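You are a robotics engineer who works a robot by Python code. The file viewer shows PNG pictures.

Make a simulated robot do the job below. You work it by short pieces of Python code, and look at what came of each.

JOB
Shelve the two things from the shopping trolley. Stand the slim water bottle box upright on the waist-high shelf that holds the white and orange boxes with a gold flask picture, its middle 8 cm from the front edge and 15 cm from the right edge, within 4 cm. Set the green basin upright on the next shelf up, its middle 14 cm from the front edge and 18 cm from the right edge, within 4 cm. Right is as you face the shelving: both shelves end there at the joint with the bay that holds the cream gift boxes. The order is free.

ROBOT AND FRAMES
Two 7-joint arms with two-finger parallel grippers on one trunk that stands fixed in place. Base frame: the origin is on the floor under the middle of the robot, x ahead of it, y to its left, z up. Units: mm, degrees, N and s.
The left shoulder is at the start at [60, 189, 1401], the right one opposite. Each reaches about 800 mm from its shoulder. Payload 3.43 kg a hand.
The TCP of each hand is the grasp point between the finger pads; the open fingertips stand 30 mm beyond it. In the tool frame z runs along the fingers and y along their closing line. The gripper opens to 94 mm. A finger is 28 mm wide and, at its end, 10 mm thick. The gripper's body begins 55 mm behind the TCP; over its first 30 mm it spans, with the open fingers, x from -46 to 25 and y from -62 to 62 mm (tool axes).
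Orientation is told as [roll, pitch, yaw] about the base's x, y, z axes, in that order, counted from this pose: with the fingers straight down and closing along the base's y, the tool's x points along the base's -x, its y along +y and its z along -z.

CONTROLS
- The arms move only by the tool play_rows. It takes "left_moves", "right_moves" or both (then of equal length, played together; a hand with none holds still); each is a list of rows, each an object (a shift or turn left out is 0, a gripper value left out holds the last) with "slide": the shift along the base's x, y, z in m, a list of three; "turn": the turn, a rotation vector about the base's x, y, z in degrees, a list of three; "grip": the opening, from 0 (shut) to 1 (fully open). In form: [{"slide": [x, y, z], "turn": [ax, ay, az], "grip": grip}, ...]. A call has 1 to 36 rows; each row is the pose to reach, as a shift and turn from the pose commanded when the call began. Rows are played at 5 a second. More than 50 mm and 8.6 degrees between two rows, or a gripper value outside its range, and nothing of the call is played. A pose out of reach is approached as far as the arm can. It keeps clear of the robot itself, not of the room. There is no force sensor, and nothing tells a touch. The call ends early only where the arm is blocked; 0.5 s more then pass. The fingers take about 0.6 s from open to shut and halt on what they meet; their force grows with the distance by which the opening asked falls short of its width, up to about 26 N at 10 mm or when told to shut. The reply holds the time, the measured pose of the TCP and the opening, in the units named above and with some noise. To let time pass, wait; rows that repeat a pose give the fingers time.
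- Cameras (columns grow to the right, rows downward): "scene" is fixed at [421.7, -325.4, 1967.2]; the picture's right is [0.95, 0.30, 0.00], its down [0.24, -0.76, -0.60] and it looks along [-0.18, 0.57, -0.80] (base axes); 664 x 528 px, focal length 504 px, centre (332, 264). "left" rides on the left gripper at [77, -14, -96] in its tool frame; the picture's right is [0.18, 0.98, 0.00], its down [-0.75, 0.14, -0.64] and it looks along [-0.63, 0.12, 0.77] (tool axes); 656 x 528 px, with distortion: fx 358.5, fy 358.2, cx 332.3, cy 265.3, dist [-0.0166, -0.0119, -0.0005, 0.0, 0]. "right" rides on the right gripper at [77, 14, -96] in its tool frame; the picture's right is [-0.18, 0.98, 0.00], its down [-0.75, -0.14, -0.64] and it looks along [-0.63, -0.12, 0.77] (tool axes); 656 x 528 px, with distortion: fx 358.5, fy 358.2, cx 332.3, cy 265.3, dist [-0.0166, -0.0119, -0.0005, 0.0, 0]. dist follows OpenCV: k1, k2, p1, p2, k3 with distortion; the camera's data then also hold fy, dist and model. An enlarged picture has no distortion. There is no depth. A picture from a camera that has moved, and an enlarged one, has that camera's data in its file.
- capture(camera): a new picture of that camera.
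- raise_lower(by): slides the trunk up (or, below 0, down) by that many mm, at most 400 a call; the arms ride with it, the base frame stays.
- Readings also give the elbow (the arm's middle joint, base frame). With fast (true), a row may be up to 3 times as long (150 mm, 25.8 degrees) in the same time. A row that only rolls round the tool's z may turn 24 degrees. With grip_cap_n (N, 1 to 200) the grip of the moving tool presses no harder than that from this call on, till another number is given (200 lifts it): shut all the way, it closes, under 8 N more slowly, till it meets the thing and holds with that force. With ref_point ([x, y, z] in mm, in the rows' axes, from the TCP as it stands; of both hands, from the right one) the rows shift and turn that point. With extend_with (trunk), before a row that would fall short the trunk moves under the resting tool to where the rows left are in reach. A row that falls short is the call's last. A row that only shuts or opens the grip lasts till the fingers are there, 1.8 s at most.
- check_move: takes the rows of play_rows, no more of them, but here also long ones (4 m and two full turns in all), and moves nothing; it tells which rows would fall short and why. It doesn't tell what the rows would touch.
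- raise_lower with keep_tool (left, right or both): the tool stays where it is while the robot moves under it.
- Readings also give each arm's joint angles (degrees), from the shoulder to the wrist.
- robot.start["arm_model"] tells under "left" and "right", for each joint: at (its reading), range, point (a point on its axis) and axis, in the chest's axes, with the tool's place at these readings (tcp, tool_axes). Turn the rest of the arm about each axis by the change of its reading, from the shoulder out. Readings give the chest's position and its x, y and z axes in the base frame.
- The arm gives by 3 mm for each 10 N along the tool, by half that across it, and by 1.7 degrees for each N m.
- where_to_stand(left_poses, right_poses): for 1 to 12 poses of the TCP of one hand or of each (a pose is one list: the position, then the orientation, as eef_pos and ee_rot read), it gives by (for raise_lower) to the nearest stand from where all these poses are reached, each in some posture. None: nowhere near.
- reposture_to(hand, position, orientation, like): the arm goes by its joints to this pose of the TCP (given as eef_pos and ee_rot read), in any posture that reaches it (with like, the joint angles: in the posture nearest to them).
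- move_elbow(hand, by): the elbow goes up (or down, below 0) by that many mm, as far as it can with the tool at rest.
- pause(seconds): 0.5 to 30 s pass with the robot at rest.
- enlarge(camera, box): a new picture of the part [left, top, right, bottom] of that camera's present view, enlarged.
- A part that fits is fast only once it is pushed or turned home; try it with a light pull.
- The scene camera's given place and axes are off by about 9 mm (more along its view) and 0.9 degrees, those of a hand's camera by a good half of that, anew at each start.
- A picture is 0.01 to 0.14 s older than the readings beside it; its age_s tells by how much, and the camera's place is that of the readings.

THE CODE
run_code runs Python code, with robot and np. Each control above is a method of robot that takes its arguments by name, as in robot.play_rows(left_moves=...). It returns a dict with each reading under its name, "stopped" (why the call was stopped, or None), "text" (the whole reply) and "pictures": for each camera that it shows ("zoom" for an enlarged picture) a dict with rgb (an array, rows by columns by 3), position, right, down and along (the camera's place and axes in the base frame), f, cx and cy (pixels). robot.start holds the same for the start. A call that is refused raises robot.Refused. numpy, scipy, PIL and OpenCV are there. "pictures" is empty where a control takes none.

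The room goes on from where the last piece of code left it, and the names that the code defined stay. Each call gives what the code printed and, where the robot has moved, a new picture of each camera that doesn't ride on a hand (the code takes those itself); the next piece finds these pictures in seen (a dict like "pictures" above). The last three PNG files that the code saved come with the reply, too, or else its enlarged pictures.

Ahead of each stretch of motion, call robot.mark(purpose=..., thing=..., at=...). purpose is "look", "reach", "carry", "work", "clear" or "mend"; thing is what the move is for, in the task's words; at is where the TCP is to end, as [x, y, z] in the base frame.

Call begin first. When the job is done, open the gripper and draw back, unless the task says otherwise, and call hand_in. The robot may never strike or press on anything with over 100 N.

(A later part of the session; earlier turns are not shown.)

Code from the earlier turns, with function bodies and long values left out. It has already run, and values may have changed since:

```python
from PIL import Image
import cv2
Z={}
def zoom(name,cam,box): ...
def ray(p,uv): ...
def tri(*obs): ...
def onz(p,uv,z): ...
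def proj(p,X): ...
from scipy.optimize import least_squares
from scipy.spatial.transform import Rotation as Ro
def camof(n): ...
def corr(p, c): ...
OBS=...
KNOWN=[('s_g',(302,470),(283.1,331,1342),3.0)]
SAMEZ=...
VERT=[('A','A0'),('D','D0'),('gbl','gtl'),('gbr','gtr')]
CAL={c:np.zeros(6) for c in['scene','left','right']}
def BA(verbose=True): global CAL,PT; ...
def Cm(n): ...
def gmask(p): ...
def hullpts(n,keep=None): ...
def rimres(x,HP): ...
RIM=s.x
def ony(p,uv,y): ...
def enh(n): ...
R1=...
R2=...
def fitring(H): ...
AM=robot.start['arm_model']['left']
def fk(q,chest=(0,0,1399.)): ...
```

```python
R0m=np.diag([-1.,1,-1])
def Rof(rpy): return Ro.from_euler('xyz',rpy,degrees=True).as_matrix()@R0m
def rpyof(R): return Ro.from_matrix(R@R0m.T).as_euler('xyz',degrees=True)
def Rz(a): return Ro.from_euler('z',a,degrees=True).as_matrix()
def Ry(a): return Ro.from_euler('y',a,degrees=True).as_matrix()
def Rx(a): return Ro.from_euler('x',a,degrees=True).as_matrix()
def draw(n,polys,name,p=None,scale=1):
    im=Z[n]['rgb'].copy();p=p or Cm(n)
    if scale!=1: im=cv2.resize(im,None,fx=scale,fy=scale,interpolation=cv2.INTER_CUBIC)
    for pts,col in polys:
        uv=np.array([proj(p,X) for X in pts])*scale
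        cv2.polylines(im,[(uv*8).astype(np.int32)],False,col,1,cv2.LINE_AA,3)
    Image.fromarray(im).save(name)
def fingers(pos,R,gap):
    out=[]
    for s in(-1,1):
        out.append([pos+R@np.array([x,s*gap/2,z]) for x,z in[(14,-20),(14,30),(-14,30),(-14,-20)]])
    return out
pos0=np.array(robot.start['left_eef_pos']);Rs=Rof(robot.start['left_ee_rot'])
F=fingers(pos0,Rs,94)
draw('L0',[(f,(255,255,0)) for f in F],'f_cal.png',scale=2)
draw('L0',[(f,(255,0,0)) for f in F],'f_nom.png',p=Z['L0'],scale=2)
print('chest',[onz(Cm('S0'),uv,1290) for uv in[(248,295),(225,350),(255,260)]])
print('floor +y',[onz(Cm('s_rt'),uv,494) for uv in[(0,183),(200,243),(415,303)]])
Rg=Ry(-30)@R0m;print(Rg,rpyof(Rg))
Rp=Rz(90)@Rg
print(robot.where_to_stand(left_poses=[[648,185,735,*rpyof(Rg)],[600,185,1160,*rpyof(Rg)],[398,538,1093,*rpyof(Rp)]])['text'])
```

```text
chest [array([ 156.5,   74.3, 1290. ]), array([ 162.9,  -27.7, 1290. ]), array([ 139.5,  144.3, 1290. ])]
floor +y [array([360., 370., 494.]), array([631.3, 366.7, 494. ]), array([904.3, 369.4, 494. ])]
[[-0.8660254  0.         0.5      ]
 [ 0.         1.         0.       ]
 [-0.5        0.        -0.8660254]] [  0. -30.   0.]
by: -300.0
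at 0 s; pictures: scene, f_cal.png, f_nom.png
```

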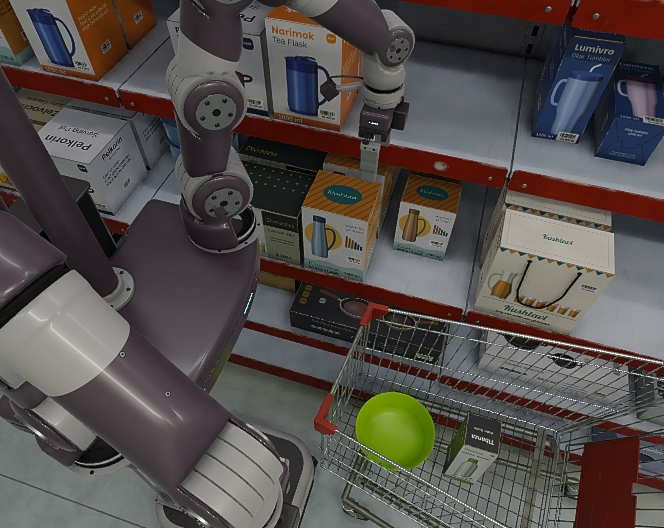

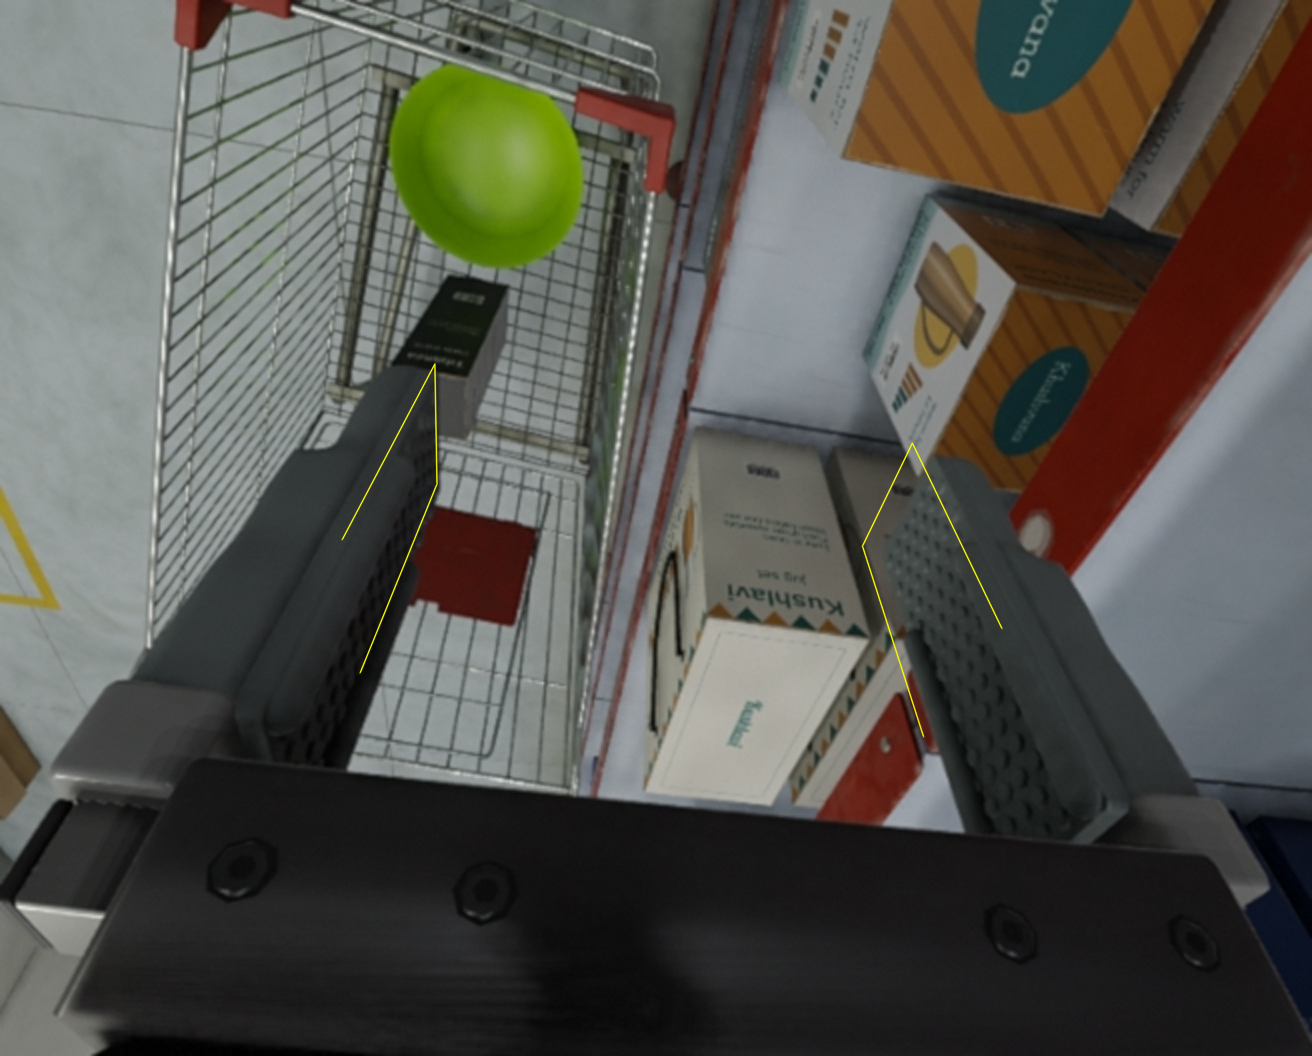

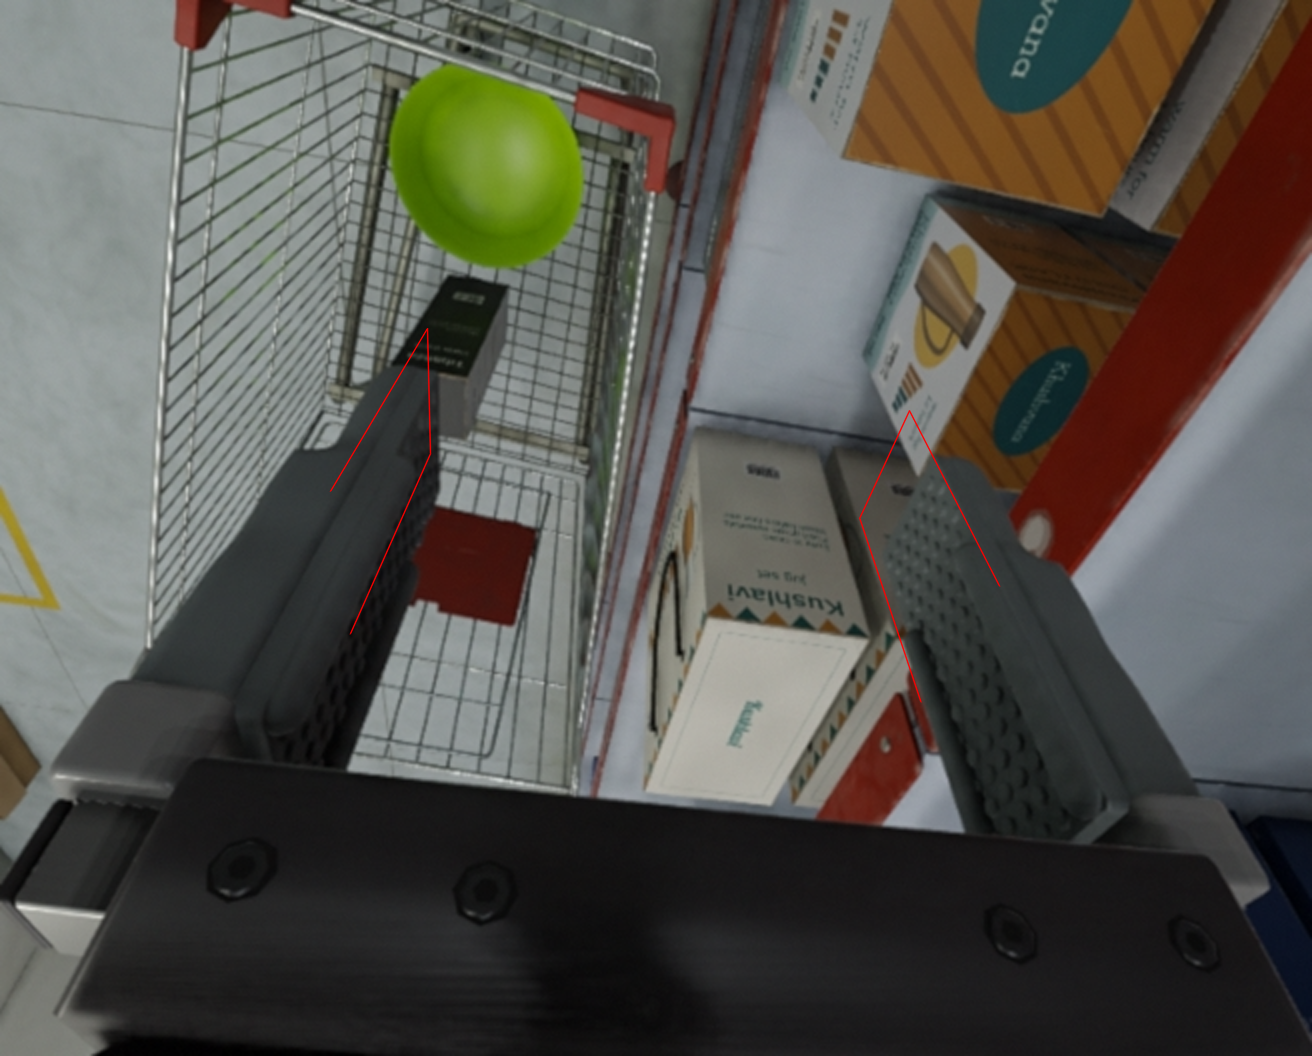

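```python
KNOWN=KNOWN[:1]+[('L0',(218,184),F[0][1],1.2),('L0',(220,246),F[0][2],1.2),('L0',(467,227),F[1][1],1.2),('L0',(441,281),F[1][2],1.2)]
BA(False);print({c:CAL[c].round(2) for c in CAL});print({n:PT[n].round(1) for n in['A','B','C','D','D0','joint','b3','gbl','T1','T3']})
from scipy.interpolate import PchipInterpolator, CubicSpline
CMD={'p':pos0.copy(),'R':R0m.copy(),'g':1.0}
def path(wps,vmax=40.,wmax=7.,n=None,start=None,ramp=0.3):
    # wps: list of (pos,R,grip); smooth path through them, eased at both ends
    st=start or (CMD['p'],CMD['R'],CMD['g'])
    W=[st]+list(wps)
    P=np.array([w[0] for w in W],float);G=np.array([w[2] for w in W],float)
    RV=[np.zeros(3)]
    for w in W[1:]: RV.append(Ro.from_matrix(w[1]@st[1].T).as_rotvec(degrees=True))
    RV=np.array(RV)
    seg=[max(np.linalg.norm(P[i+1]-P[i])/vmax,np.degrees(Ro.from_matrix(W[i+1][1]@W[i][1].T).magnitude())/wmax,1e-3) for i in range(len(W)-1)]
    s=np.concatenate([[0],np.cumsum(seg)])
    fP,fR,fG=[PchipInterpolator(s,a) for a in(P,RV,G)]
    ss=np.linspace(0,s[-1],1000);pp=fP(ss);rr=Ro.from_rotvec(fR(ss),degrees=True)
    d=np.maximum(np.linalg.norm(np.diff(pp,axis=0),axis=1)/vmax,np.degrees((rr[1:]*rr[:-1].inv()).magnitude())/wmax)
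    L=np.concatenate([[0],np.cumsum(d+1e-9)])
    n=n or max(3,int(np.ceil(L[-1]+3)))
    ramp=min(0.5,3./n)
    t=np.linspace(0,1,2001);v=np.minimum(1,np.minimum(t,1-t)/ramp);u=np.cumsum(v);u/=u[-1]
    si=np.interp(np.interp(np.arange(1,n+1)/n,t,u)*L[-1],L,ss)
    return [(fP(x),Ro.from_rotvec(fR(x),degrees=True).as_matrix()@st[1],float(np.clip(fG(x),0,1))) for x in si]
def rowsof(poses):
    return [{'slide':((p-CMD['p'])/1000).tolist(),'turn':Ro.from_matrix(R@CMD['R'].T).as_rotvec(degrees=True).tolist(),'grip':g} for p,R,g in poses]
LAST=robot.start
def show(r):
    print({k:r[k] for k in['stopped','time_s','left_eef_pos','left_ee_rot','left_finger_gap','left_joint angles','left_elbow','chest position','right_eef_pos'] if k in r})
def play(poses,**kw):
    global LAST
    r=robot.play_rows(left_moves=rowsof(poses),**kw);LAST=r
    CMD.update(p=np.array(poses[-1][0],float),R=poses[-1][1],g=poses[-1][2])
    show(r);print('aim',CMD['p'].round(1),rpyof(CMD['R']).round(1))
    if r['stopped']: print(r['text'])
    return r
def trunk(by,**kw):
    global LAST
    r=robot.raise_lower(by=by,**kw);LAST=r
    if not kw: CMD['p']=CMD['p']+[0,0,by]
    show(r);print('aim',CMD['p'].round(1));return r
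def snap(name,cam='left'):
    p=robot.capture(camera=cam)['pictures'][cam];Z[name]=p;Image.fromarray(p['rgb']).save(name+'.png');return p
BOX=np.mean([PT[n] for n in 'ABCD'],0);print(BOX)
Gb=BOX+[0,0,-25]
pre=Gb-105*Rg[:,2];print(pre)
ps=path([(pre+[0,0,300],Rg,1.0)])
print(len(ps));print(robot.check_move(left_moves=rowsof(ps))['text'])
```

```text
{'scene': array([-1.52, -2.02,  5.6 ,  0.66,  0.32, -0.01]), 'left': array([-3.15, -8.76,  2.6 , -0.06, -0.04, -0.03]), 'right': array([-0.66,  2.14,  3.61,  0.19, -0.76, -0.06])}
{'A': array([607.3, 223.3, 756.7]), 'B': array([688.4, 223.5, 756.8]), 'C': array([689.2, 142.1, 756.9]), 'D': array([607.6, 140.9, 757. ]), 'D0': array([607.1, 141.1, 489.2]), 'joint': array([546.7, 454.2, 847.2]), 'b3': array([ 586.3,  589.1, 1181.8]), 'gbl': array([320.2, 601.5, 847.4]), 'T1': array([303. , 318.7, 859.7]), 'T3': array([282.2, 121.5, 860. ])}
[648.11279322 182.45913899 756.84301517]
[595.61279322 182.45913899 822.77568257]
15
every row is in reach
at 0 s; pictures: scene
```

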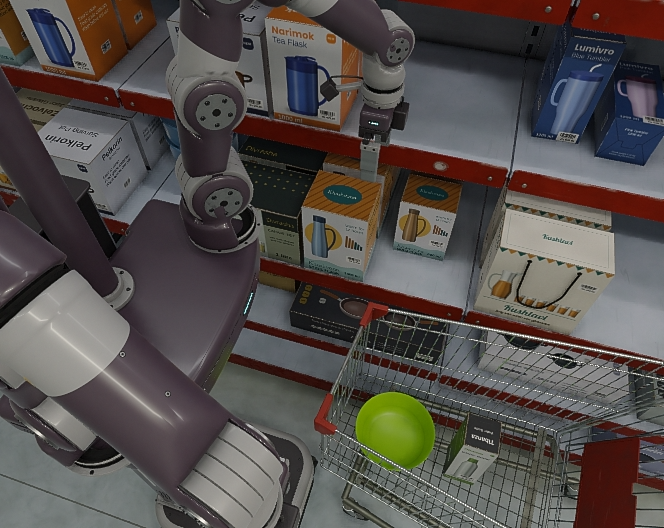

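```python
robot.mark(purpose='reach',thing='slim water bottle box',at=Gb.round(0).tolist())
play(ps)
snap('L1')
b=[PT[n] for n in 'ABCDA']
draw('L1',[(b,(255,255,0)),([PT['D'],PT['D0'],PT['A0'],PT['A']],(255,255,0))],'L1o.png')
print(fk(LAST['left_joint angles'],LAST['chest position'])[0].round(0))
```

```text
{'stopped': None, 'time_s': 4.0, 'left_eef_pos': [595.6, 180.6, 1123.5], 'left_ee_rot': [0.0, -29.7, 0.1], 'left_finger_gap': 93.9, 'left_joint angles': [-1.0, 42.0, 34.9, 73.9, 42.7, -0.9, -41.7], 'left_elbow': [326.2, 181.2, 1519.3], 'chest position': [0.9, -0.3, 1400.3], 'right_eef_pos': [314.6, -254.1, 1369.8]}
aim [ 595.6  182.5 1122.8] [  0. -30.   0.]
[[  60.  188. 1301.]
 [  60.  188. 1401.]
 [ 166.  186. 1519.]
 [ 329.  183. 1521.]
 [ 401.  182. 1463.]
 [ 491.  181. 1302.]
 [ 526.  181. 1241.]]
at 4 s; pictures: scene, L1.png, L1o.png
```

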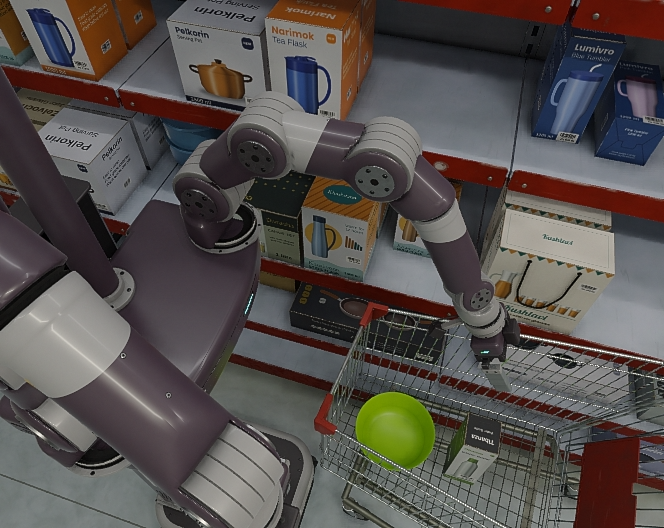

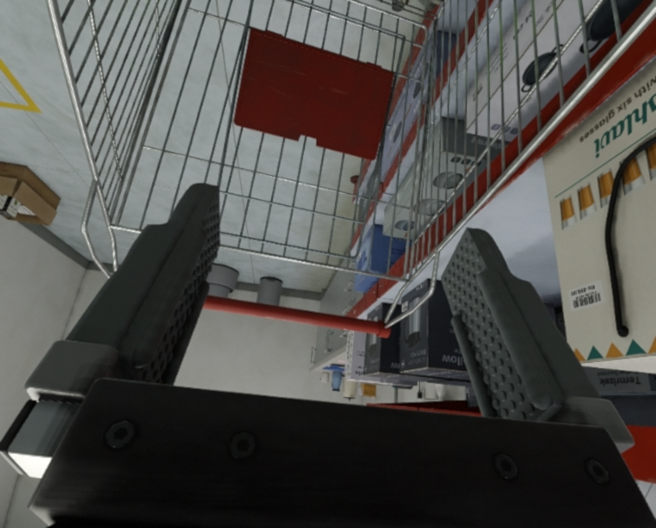

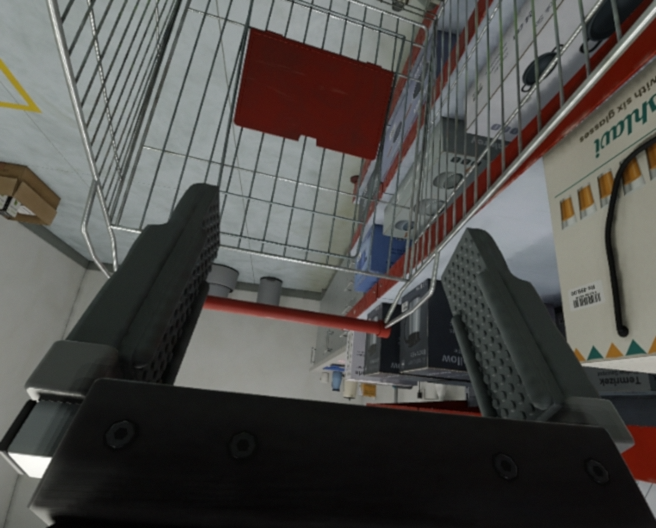

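```python
Z['S1']=seen['scene'];P1=dict(LAST)
trunk(-300)
snap('L2')
draw('L2',[(b,(255,255,0)),([PT['D'],PT['D0'],PT['A0'],PT['A']],(255,255,0))],'L2o.png',scale=2)
```

```text
{'stopped': None, 'time_s': 8.2, 'left_eef_pos': [594.4, 183.3, 824.1], 'left_ee_rot': [0.0, -29.7, 0.1], 'left_finger_gap': 93.9, 'left_joint angles': [-0.9, 40.2, 39.5, 70.0, 127.5, -0.7, -126.7], 'left_elbow': [324.7, 185.3, 1217.3], 'chest position': [1.8, -1.0, 1102.8], 'right_eef_pos': [315.9, -253.6, 1070.2]}
aim [595.6 182.5 822.8]
at 8 s; pictures: scene, L2.png, L2o.png
```

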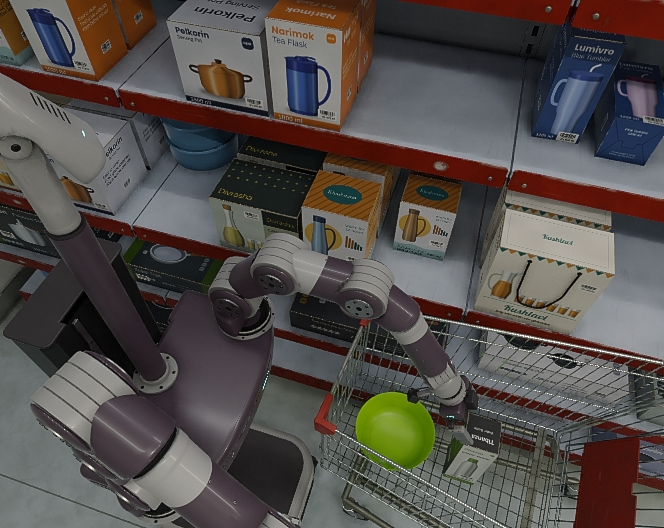

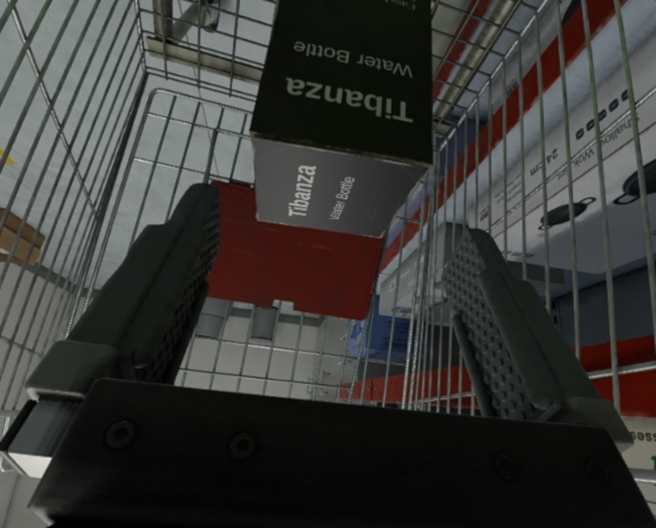

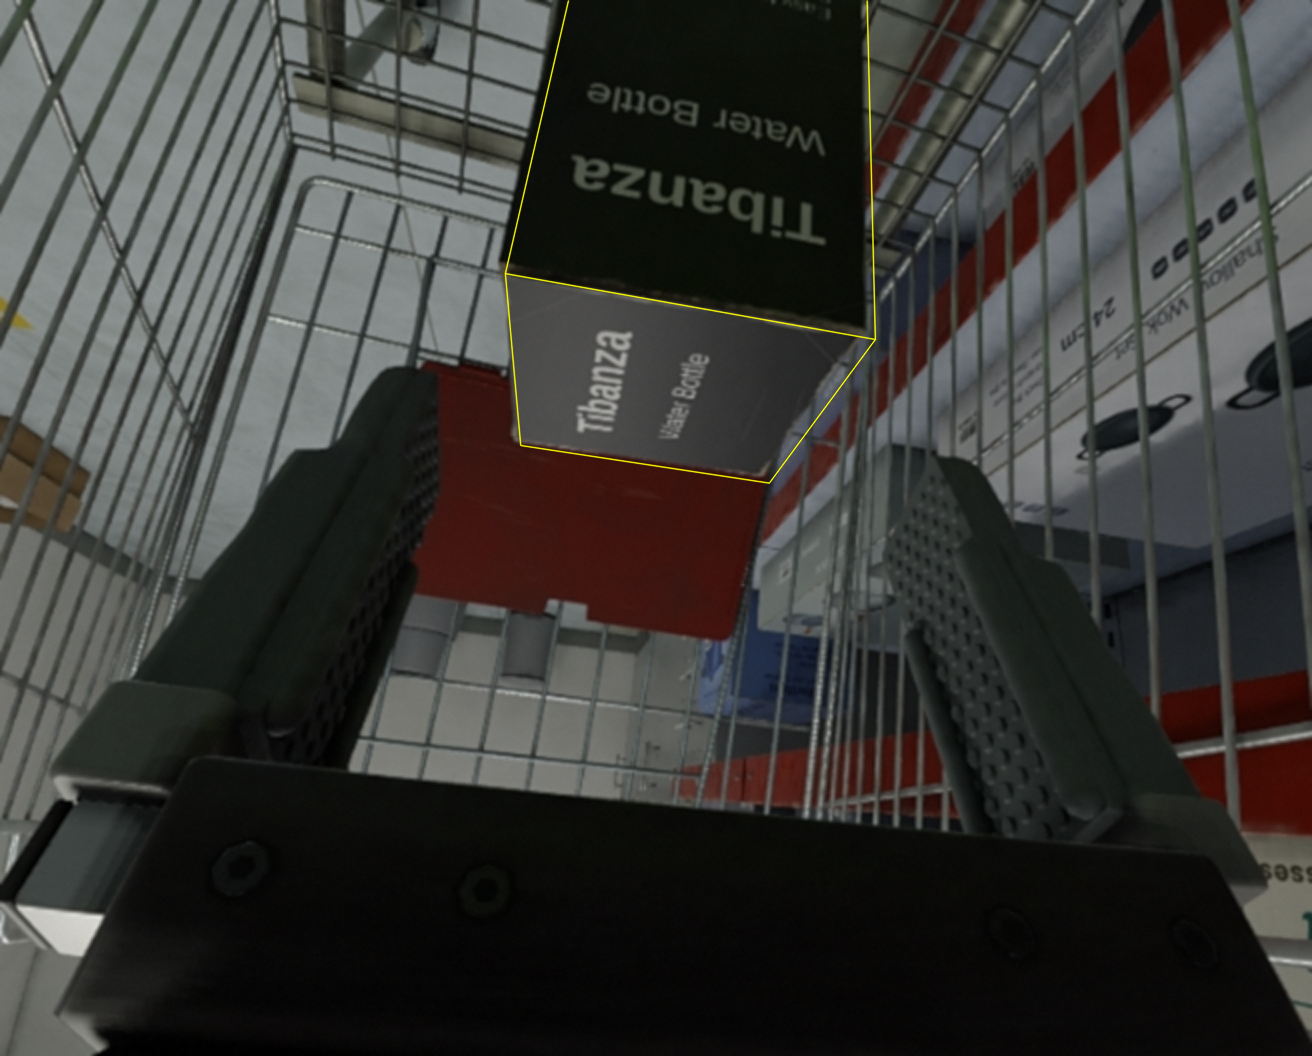

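```python
Z['S2']=seen['scene']
OBS['A'].append(('L2',(433,165)));OBS['B'].append(('L2',(383,238)));OBS['C'].append(('L2',(256,220)));OBS['D'].append(('L2',(249.5,132.5)))
BA(False);print({c:CAL[c].round(2) for c in CAL});print({n:PT[n].round(1) for n in['A','B','C','D','D0','joint','b3','gbl','T1','T3']})
BOX=np.mean([PT[n] for n in 'ABCD'],0);print(BOX)
LIM=np.array(AM['range'])
def ik(p,R,chest,q0,q3=None):
    q0=np.array(q0,float)
    def res(q):
        _,t,T=fk(q,chest)
        return np.concatenate([t-p,3*Ro.from_matrix(T@R.T).as_rotvec(degrees=True),[0.05*(q[2]-(q0[2] if q3 is None else q3))]])
    s=least_squares(res,np.clip(q0,LIM[:,0]+.01,LIM[:,1]-.01),bounds=(LIM[:,0],LIM[:,1]))
    return s.x,np.linalg.norm(s.fun[:6])
ch=np.array(LAST['chest position'])
Gb=BOX+[0,0,-25]
for nm,p,R in[('grasp',Gb,Rg),('lift',np.array([620,200,1150.]),Rg),('place',np.array([397,535,1090.]),Rp)]:
    for q0 in([0,50,30,60,0,20,0],[0,50,30,60,150,-20,-150],[0,50,30,60,-150,-20,150]):
        q,e=ik(p,R,ch,q0);print(nm,q.round(0),round(e,1))
ps=path([(Gb,Rg,1.0)],vmax=28)
ps2=path([(Gb+[-8,5,120],Rg,1),(np.array([590,240,1150.]),Rz(20)@Rg,1),(np.array([420,420,1160.]),Rp,1),(np.array([397,535,1100.]),Rp,1)],start=(Gb,Rg,1))
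print(len(ps),len(ps2))
print(robot.check_move(left_moves=rowsof(ps+ps2))['text'])
```

```text
{'scene': array([-2.15, -2.55,  3.36,  0.59,  0.34,  0.1 ]), 'left': array([-2.87, -8.62,  2.84,  0.  , -0.13, -0.01]), 'right': array([-1.49,  2.14,  3.09,  0.22, -0.91, -0.06])}
{'A': array([607.8, 221.5, 754.3]), 'B': array([689.3, 222.2, 754.1]), 'C': array([689.5, 139.5, 755.2]), 'D': array([608.2, 139.2, 754.7]), 'D0': array([607.5, 139.1, 485.8]), 'joint': array([547.7, 453.7, 844.6]), 'b3': array([ 587.7,  589.3, 1180.2]), 'gbl': array([320.6, 601.9, 844.7]), 'T1': array([302.9, 318.1, 857.9]), 'T3': array([281.8, 120.4, 858.3])}
[648.69570576 180.62540877 754.61232914]
grasp [-1. 68. 30. 47. -4.  6.  5.] 0.0
grasp [  -1.   74.   14.   60.  164.   -2. -163.] 0.4
grasp [  -1.   79.    3.   68. -164.   -0.  165.] 1.2
lift [ 2. 17. 30. 53.  1. 50. -2.] 0.0
lift [  -3.   33.  -11.   86.  164.  -40. -165.] 28.1
lift [   5.   33.  -11.   85. -164.  -41.  163.] 24.4
place [ 36.  11.  30.  76. -32.  49.  72.] 0.0
place [  36.   11.   30.   76.  148.  -49. -108.] 0.0
place [ 36.  11.  30.  76. -32.  49.  72.] 0.0
7 28
left hand would fall short: row 12, 13, 14, 15, 16, 17, 18, 19, 20 (row 12: joint 5 at its end (1 is at the shoulder); short by 39.0 mm and 0.0 degrees; another posture of the arm reaches the last pose; with extend_with the robot looks for a place from which the rows are in reach)
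at 8 s; pictures: scene
```

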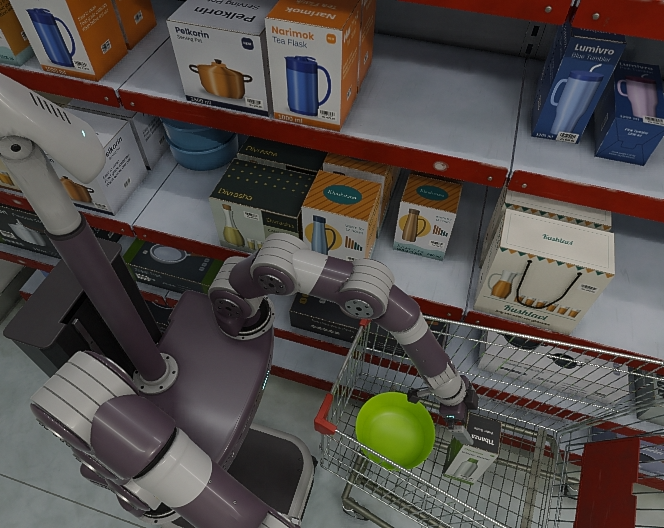

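```python
Rg=Rz(0.2)@Ry(-26)@R0m;Rp=Rz(90)@Ry(-26)@R0m
Gb=BOX+[0,0,-26]
pre2=Gb-88*Rg[:,2];print(Gb,pre2)
qa=np.array(LAST['left_joint angles'])
qb,e=ik(pre2,Rg,ch,[0,45,39,60,0,8,0]);print(qb.round(1),e)
for t in np.linspace(0,1,9):
    pts,tc,T=fk(qa+(qb-qa)*t,ch)
    tips=[tc+T@np.array([x,y,30]) for x in(-14,14) for y in(-47,47)]
    print(round(t,2),tc.round(0),rpyof(T).round(0),'lowest tip',round(min(p[2] for p in tips)))
for nm,p,R in[('grasp',Gb,Rg),('lift',np.array([600,240,1140.]),Rz(20)@Rg),('over',np.array([420,420,1150.]),Rp),('place',np.array([397,535,1086.]),Rp)]:
    for q3 in(0,39):
        q,e=ik(p,R,ch,[0,50,q3,60,0,20,0]);print(nm,q.round(0),round(e,1))
```

```text
[648.69570576 180.62540877 728.61232914] [610.11927986 180.49075109 807.70620521]
[-0.9 46.  39.  60.  -2.9  9.1  3.9] 4.955800263114547e-13
0.0 [595. 181. 825.] [  0. -30.   0.] lowest tip 792
0.12 [602. 177. 826.] [ -1. -31.   0.] lowest tip 793
0.25 [607. 173. 826.] [ -2. -32.   0.] lowest tip 791
0.38 [610. 168. 824.] [ -3. -31.   0.] lowest tip 789
0.5 [611. 166. 822.] [ -4. -31.   0.] lowest tip 786
0.62 [611. 165. 818.] [ -4. -29.  -0.] lowest tip 782
0.75 [610. 167. 814.] [ -4. -28.  -0.] lowest tip 779
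0.88 [609. 172. 810.] [ -2. -27.   0.] lowest tip 776
1.0 [610. 180. 808.] [ -0. -26.   0.] lowest tip 775
grasp [-1. 81.  0. 65. -3.  8.  4.] 0.0
grasp [-1. 67. 39. 31. -1. 17.  2.] 0.0
lift [  3.  29.  -0.  76. -10.  50.  22.] 0.0
lift [ 3. 16. 32. 53. -9. 55. 21.] 0.0
over [ 22.  20. -12. 106. -29.  55.  81.] 12.9
over [ 22.  19. -11. 106. -29.  55.  81.] 12.9
place [ 37.  26.   0.  93. -28.  48.  69.] 0.0
place [ 37.   8.  39.  66. -26.  53.  66.] 0.0
at 8 s; pictures: none, as the robot has not moved
```

```python
robot.mark(purpose='reach',thing='slim water bottle box',at=Gb.round(0).tolist())
r=robot.reposture_to(hand='left',position=pre2.tolist(),orientation=rpyof(Rg).tolist(),like=qb.tolist());LAST=r;show(r)
CMD.update(p=pre2.copy(),R=Rg)
snap('L3')
b=[PT[n] for n in 'ABCDA']
Fg=fingers(Gb,Rg,94);Fn=fingers(np.array(r['left_eef_pos']),Rof(r['left_ee_rot']),94)
draw('L3',[(b,(255,255,0)),([PT['D'],PT['D0'],PT['A0'],PT['A']],(255,255,0))]+[(f,(0,255,255)) for f in Fg]+[(f,(255,0,255)) for f in Fn],'L3o.png',scale=2)
```

```text
{'stopped': None, 'time_s': 10.7, 'left_eef_pos': [609.1, 179.9, 808.2], 'left_ee_rot': [-0.1, -26.1, 0.1], 'left_finger_gap': 93.9, 'left_joint angles': [-1.0, 46.2, 36.6, 62.6, -2.1, 8.5, 2.9], 'left_elbow': [337.3, 181.5, 1195.7], 'chest position': [2.0, 0.3, 1101.8], 'right_eef_pos': [315.5, -253.9, 1070.2]}
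at 11 s; pictures: scene, L3.png, L3o.png
```

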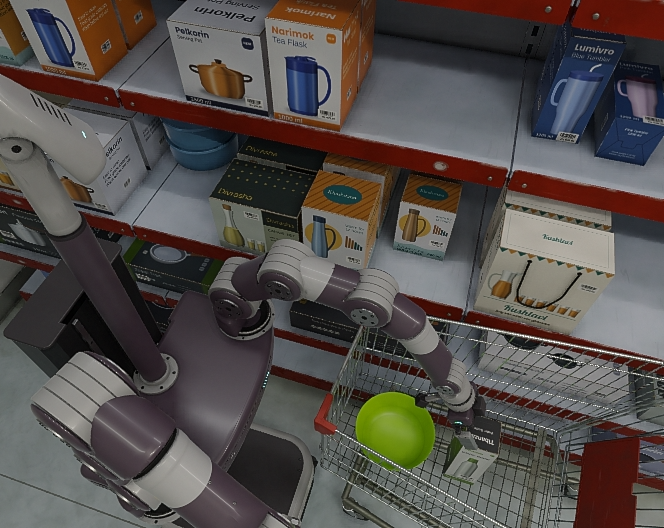

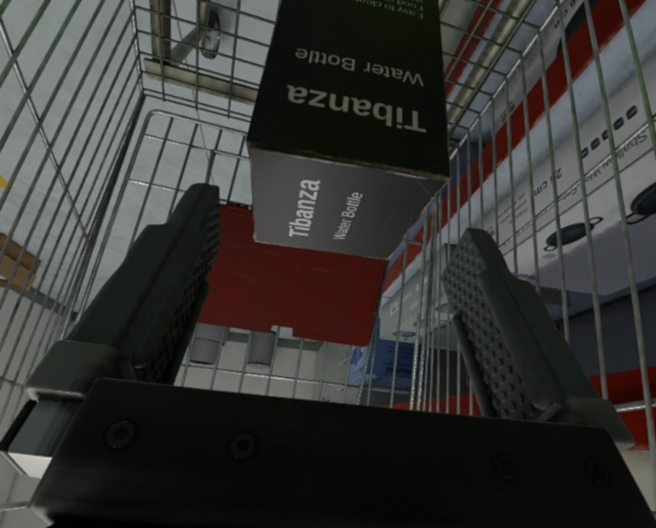

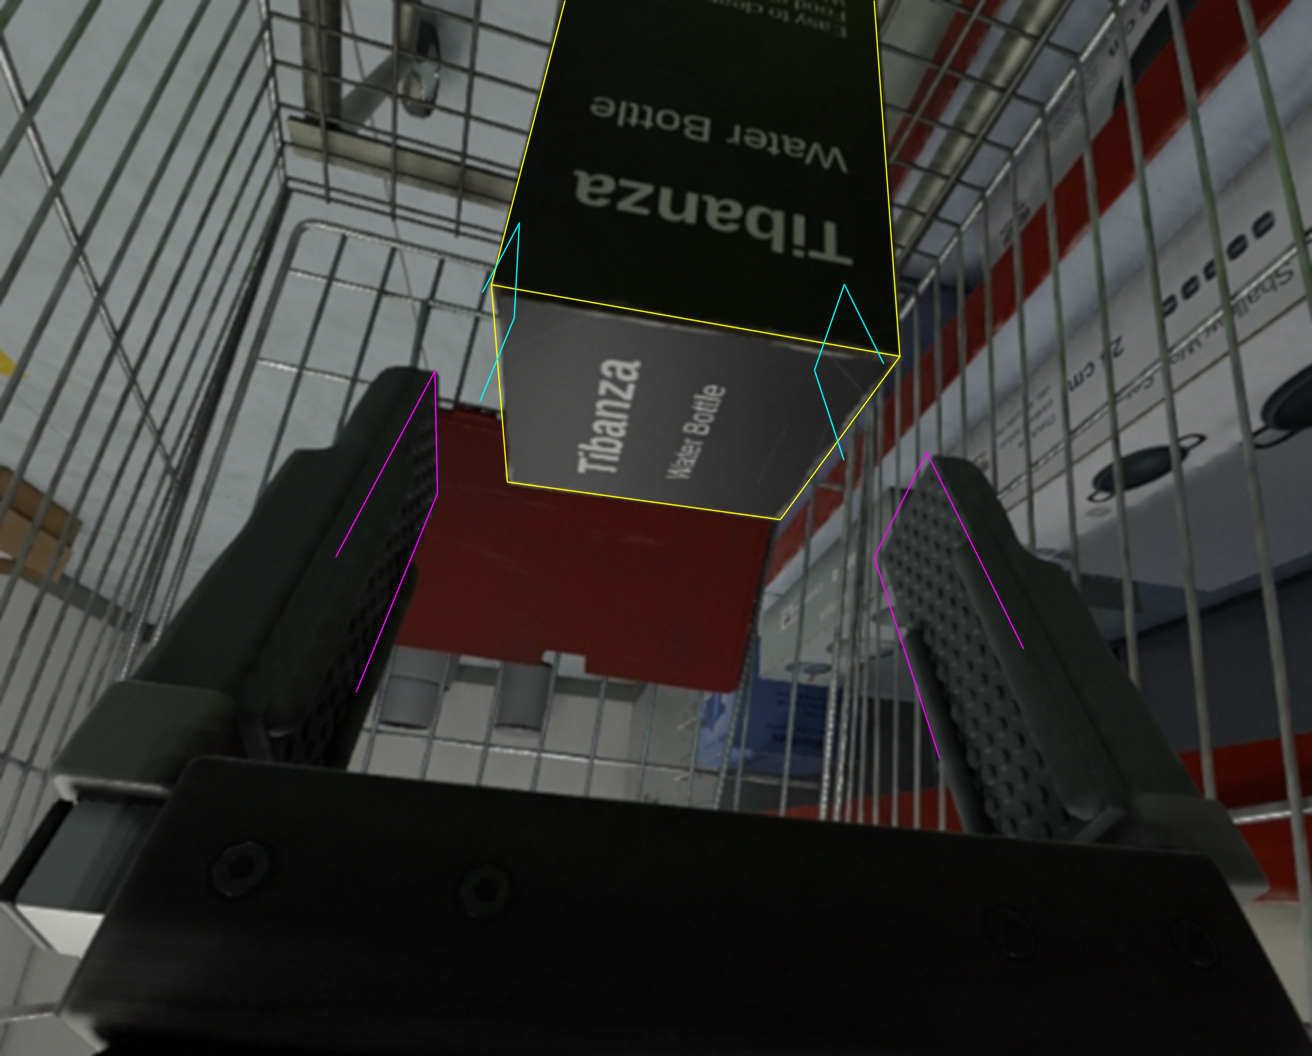

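```python
ps=path([(Gb,Rg,1.0)],vmax=24)
ps+= [(Gb,Rg,0.6)]
print(len(ps),robot.check_move(left_moves=rowsof(ps))['text'])
play(ps)
snap('L4')
zoom('s_g2','scene',[410,370,530,490])
```

```text
8 every row is in reach
{'stopped': None, 'time_s': 13.0, 'left_eef_pos': [645.1, 180.7, 727.0], 'left_ee_rot': [0.0, -25.8, 0.3], 'left_finger_gap': 86.9, 'left_joint angles': [-1.0, 69.1, 28.0, 44.8, -2.6, 12.2, 3.7], 'left_elbow': [363.0, 183.9, 1103.1], 'chest position': [2.0, 0.3, 1101.8], 'right_eef_pos': [315.4, -254.0, 1070.2]}
aim [648.7 180.6 728.6] [  0.  -26.    0.2]
s_g2 (528, 664, 3) {'position': array([ 421.7, -325.4, 1967.2]), 'right': array([0.9539, 0.3001, 0.    ]), 'down': array([ 0.2404, -0.7641, -0.5987]), 'along': array([-0.1797,  0.5711, -0.801 ]), 'f': 2215.7, 'cx': -275.2, 'cy': -466.4, 'age_s': 0.094}
at 13 s; pictures: scene, L4.png, s_g2.png
```

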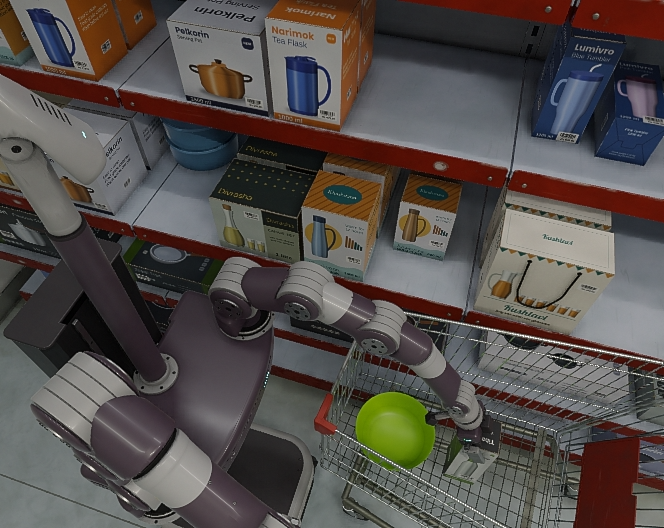

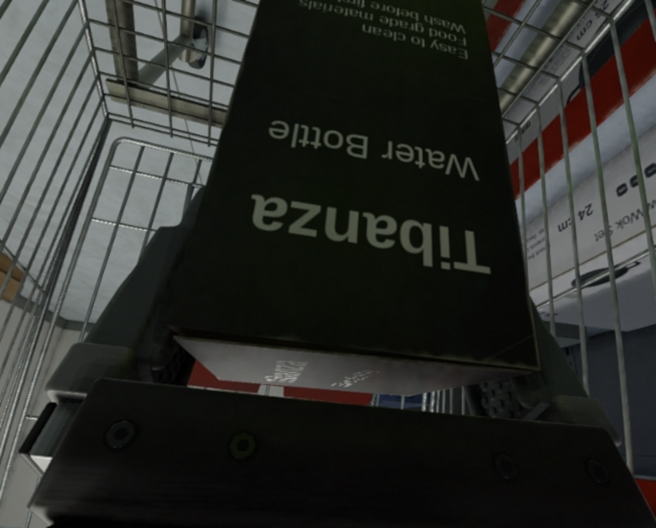

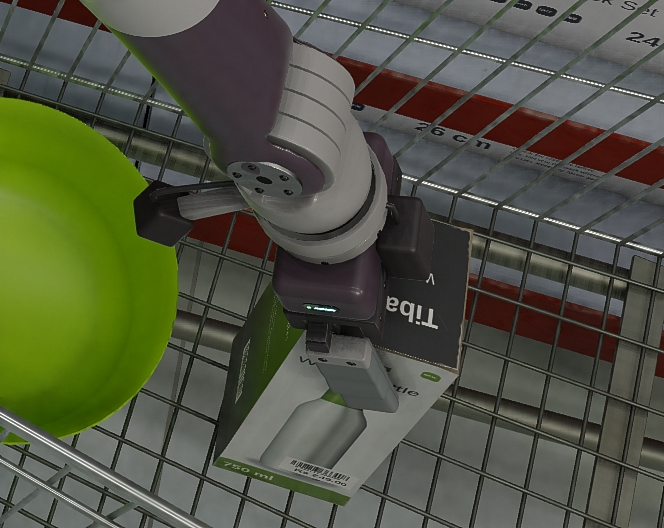

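```python
r=robot.capture(camera='left');print(r['text']);Z['L4']=r['pictures']['left']
draw('L4',[(b,(255,255,0)),([PT['D'],PT['D0'],PT['A0'],PT['A']],(255,255,0))]+[(f,(255,0,255)) for f in fingers(np.array(LAST['left_eef_pos']),Rof(LAST['left_ee_rot']),84)],'L4o.png',scale=2)
draw('s_g2',[(b,(255,255,0)),([PT['D'],PT['D0'],PT['C0'],PT['C']],(255,255,0))],'sg2o.png')
```

```text
taken
at 13 s; pictures: L4o.png, sg2o.png
```

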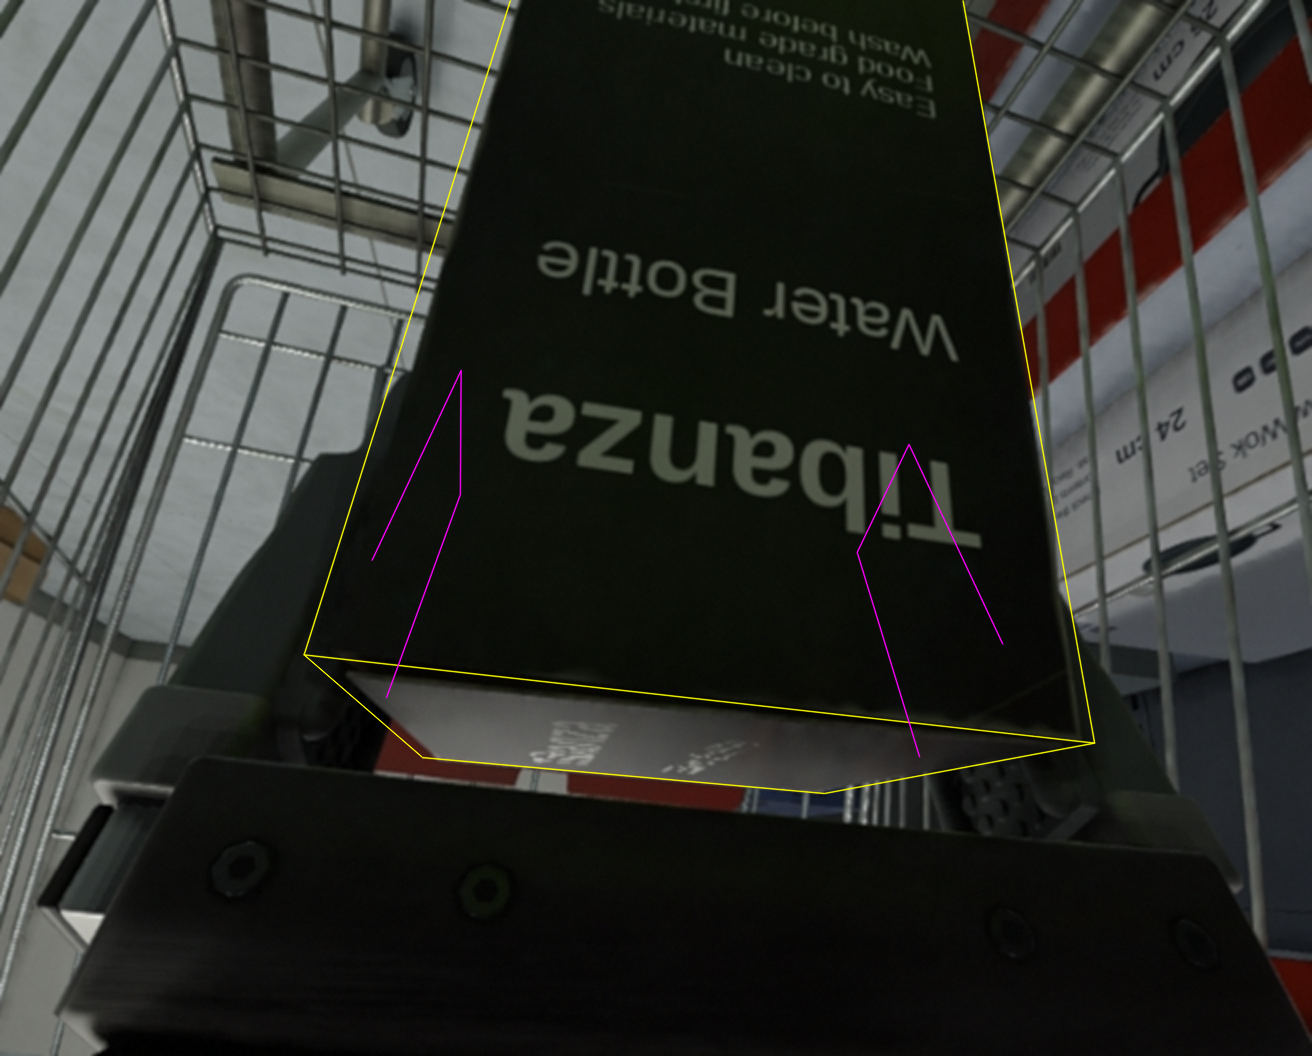

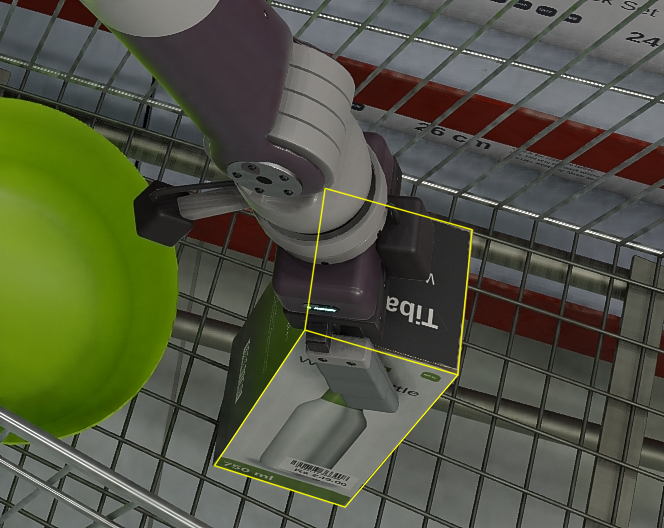

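```python
print([k for k in r])
r=robot.pause(seconds=0.5);LAST=r;show(r)
snap('L4')
```

```text
['stopped', 'text', 'taken', 'pictures']
{'stopped': None, 'time_s': 13.5, 'left_eef_pos': [645.1, 180.8, 727.0], 'left_ee_rot': [0.0, -25.8, 0.3], 'left_finger_gap': 86.9, 'left_joint angles': [-1.0, 69.1, 28.0, 44.8, -2.6, 12.2, 3.7], 'left_elbow': [363.0, 183.9, 1103.1], 'chest position': [2.0, 0.3, 1101.8], 'right_eef_pos': [315.4, -253.9, 1070.2]}
at 14 s; pictures: scene, L4.png
```

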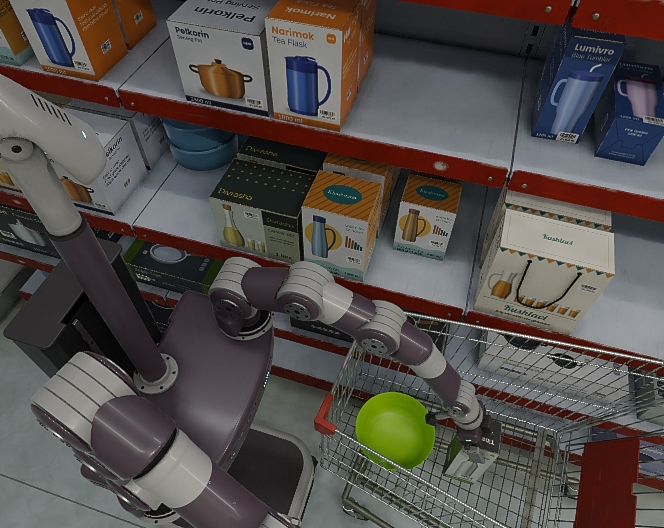

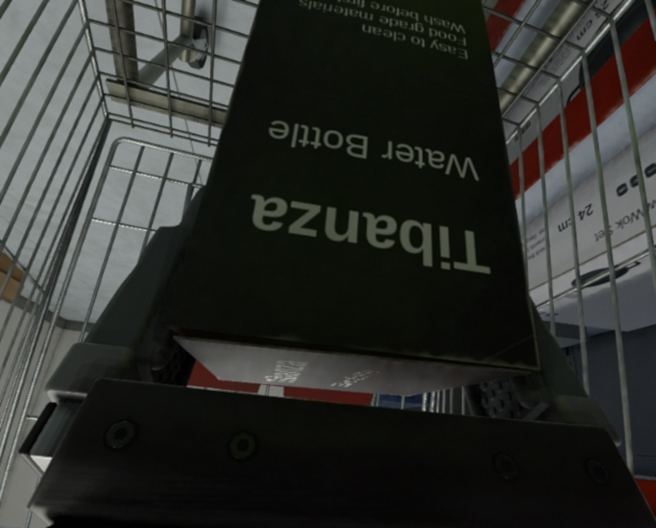

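```python
for nm,bx in[('l_p1',[90,260,260,410]),('l_p2',[430,300,600,440])]:
    p=robot.enlarge(camera='left',box=bx)['pictures']['zoom'];Z[nm]=p
    Image.fromarray((255*np.clip(p['rgb']/120.,0,1)**0.6).astype(np.uint8)).save(nm+'.png')
p=zoom('s_g3','scene',[455,410,515,470])
```

```text
s_g3 (528, 664, 3) {'position': array([ 421.7, -325.4, 1967.2]), 'right': array([0.9539, 0.3001, 0.    ]), 'down': array([ 0.2404, -0.7641, -0.5987]), 'along': array([-0.1797,  0.5711, -0.801 ]), 'f': 4431.4, 'cx': -1014.4, 'cy': -1284.8, 'age_s': 0.069}
at 14 s; pictures: l_p1.png, l_p2.png, s_g3.png
```

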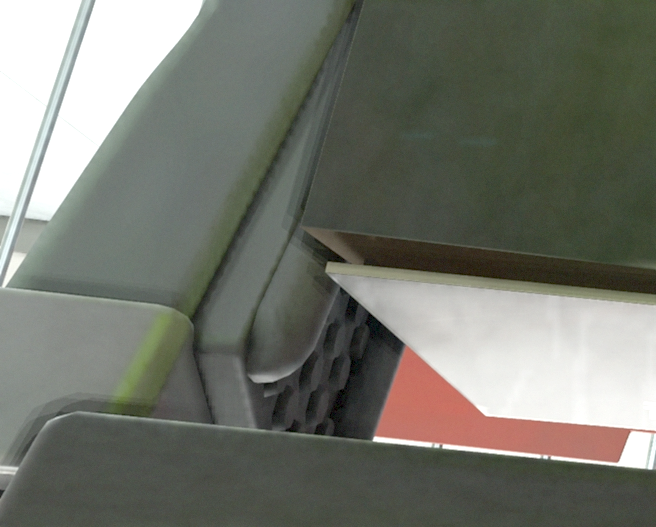

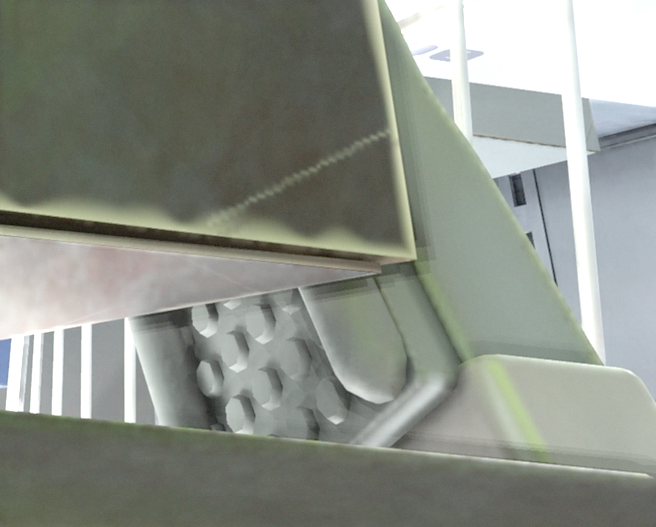

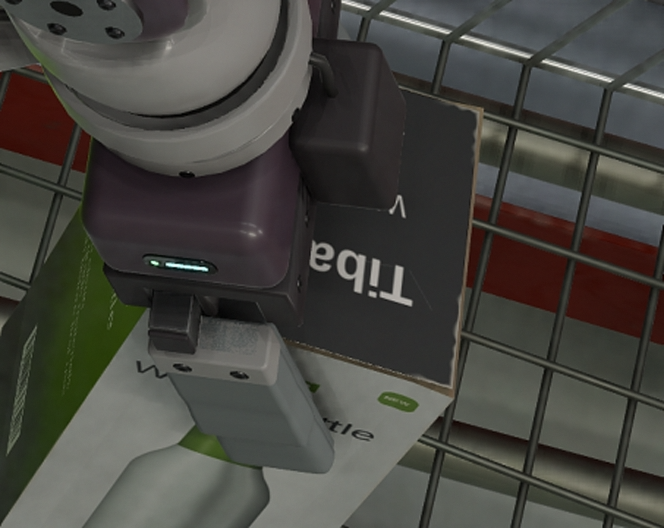

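```python
g=0.6
def Rb(yaw): return Rz(yaw)@Ry(-26)@R0m
wp=[(np.array([645,183,880.]),Rb(0.2),g),(np.array([610,235,1090.]),Rb(15),g),(np.array([535,345,1140.]),Rb(55),g),(np.array([440,460,1135.]),Rb(87),g),(np.array([398,530,1100.]),Rb(90),g)]
ps=path(wp,vmax=38,wmax=7)
print(len(ps));print(robot.check_move(left_moves=rowsof(ps))['text'])
q=np.array(LAST['left_joint angles'])
for p,R,_ in ps:
    q,e=ik(p,R,ch,q,q3=10);print(p.round(0),rpyof(R).round(0),q.round(0),round(e,1))
```

```text
26
left hand would fall short: row 19, 20, 21, 22, 23 (row 19: joint 3, 6 at its end (1 is at the shoulder); short by 17.0 mm and 5.0 degrees; another posture of the arm reaches the last pose; with extend_with the robot looks for a place from which the rows are in reach)
[649. 181. 735.] [  0. -26.   0.] [-1. 75. 10. 60. -3.  9.  4.] 0.0
[649. 181. 754.] [  0. -26.   0.] [-1. 72. 10. 63. -3.  9.  3.] 0.0
[648. 181. 785.] [  0. -26.   0.] [-1. 67. 10. 67. -2. 10.  3.] 0.0
[647. 182. 823.] [  0. -26.   0.] [-1. 61. 10. 70. -2. 12.  3.] 0.0
[646. 182. 861.] [  0. -26.   0.] [-1. 56. 10. 73. -1. 15.  2.] 0.0
[644. 184. 898.] [  0. -26.   0.] [-0. 51. 10. 75. -1. 19.  2.] 0.0
[641. 188. 936.] [ -0. -26.   1.] [-0. 46. 10. 76. -2. 22.  3.] 0.0
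[637. 194. 973.] [  0. -26.   3.] [ 0. 41. 10. 76. -3. 26.  5.] 0.0
[ 631.  203. 1009.] [ -0. -26.   5.] [ 1. 37. 10. 76. -4. 31.  7.] 0.0
[ 624.  213. 1045.] [  0. -26.   8.] [ 2. 33. 10. 76. -5. 36. 10.] 0.0
[ 615.  227. 1078.] [ -0. -26.  13.] [ 2. 30. 10. 75. -7. 40. 14.] 0.0
[ 602.  247. 1102.] [ -0. -26.  19.] [  4.  26.  10.  75. -10.  44.  21.] 0.0
[ 589.  266. 1116.] [ -0. -26.  26.] [  5.  24.  10.  76. -13.  46.  28.] 0.0
[ 578.  284. 1126.] [  0. -26.  33.] [  6.  23.  10.  76. -15.  49.  35.] 0.0
[ 565.  302. 1133.] [  0. -26.  40.] [  7.  22.  10.  77. -18.  51.  41.] 0.0
[ 552.  321. 1138.] [ -0. -26.  47.] [  9.  21.  10.  77. -20.  53.  47.] 0.0
[ 538.  342. 1140.] [  0. -26.  54.] [ 11.  20.  10.  78. -21.  55.  53.] 0.0
[ 521.  362. 1140.] [  0. -26.  61.] [ 13.  24.  -0.  85. -23.  55.  59.] 0.2
[ 505.  381. 1139.] [ -0. -26.  68.] [ 15.  28. -10.  92. -25.  55.  64.] 2.3
[ 487.  402. 1139.] [ -0. -26.  75.] [ 18.  28. -11.  95. -26.  55.  69.] 5.0
[ 466.  427. 1137.] [  0. -26.  82.] [ 21.  27. -11.  97. -27.  55.  73.] 7.0
[ 443.  456. 1135.] [  0. -26.  87.] [ 26.  27. -11.  98. -27.  55.  74.] 6.3
[ 423.  487. 1126.] [  0. -26.  89.] [ 30.  26.  -8.  95. -27.  55.  72.] 1.2
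[ 409.  511. 1112.] [ -0. -26.  90.] [ 34.  19.  10.  86. -27.  53.  70.] 0.0
[ 401.  525. 1103.] [  0. -26.  90.] [ 36.  20.  10.  86. -27.  51.  69.] 0.0
[ 398.  530. 1100.] [  0. -26.  90.] [ 37.  20.  10.  86. -27.  51.  68.] 0.0
at 14 s; pictures: scene
```

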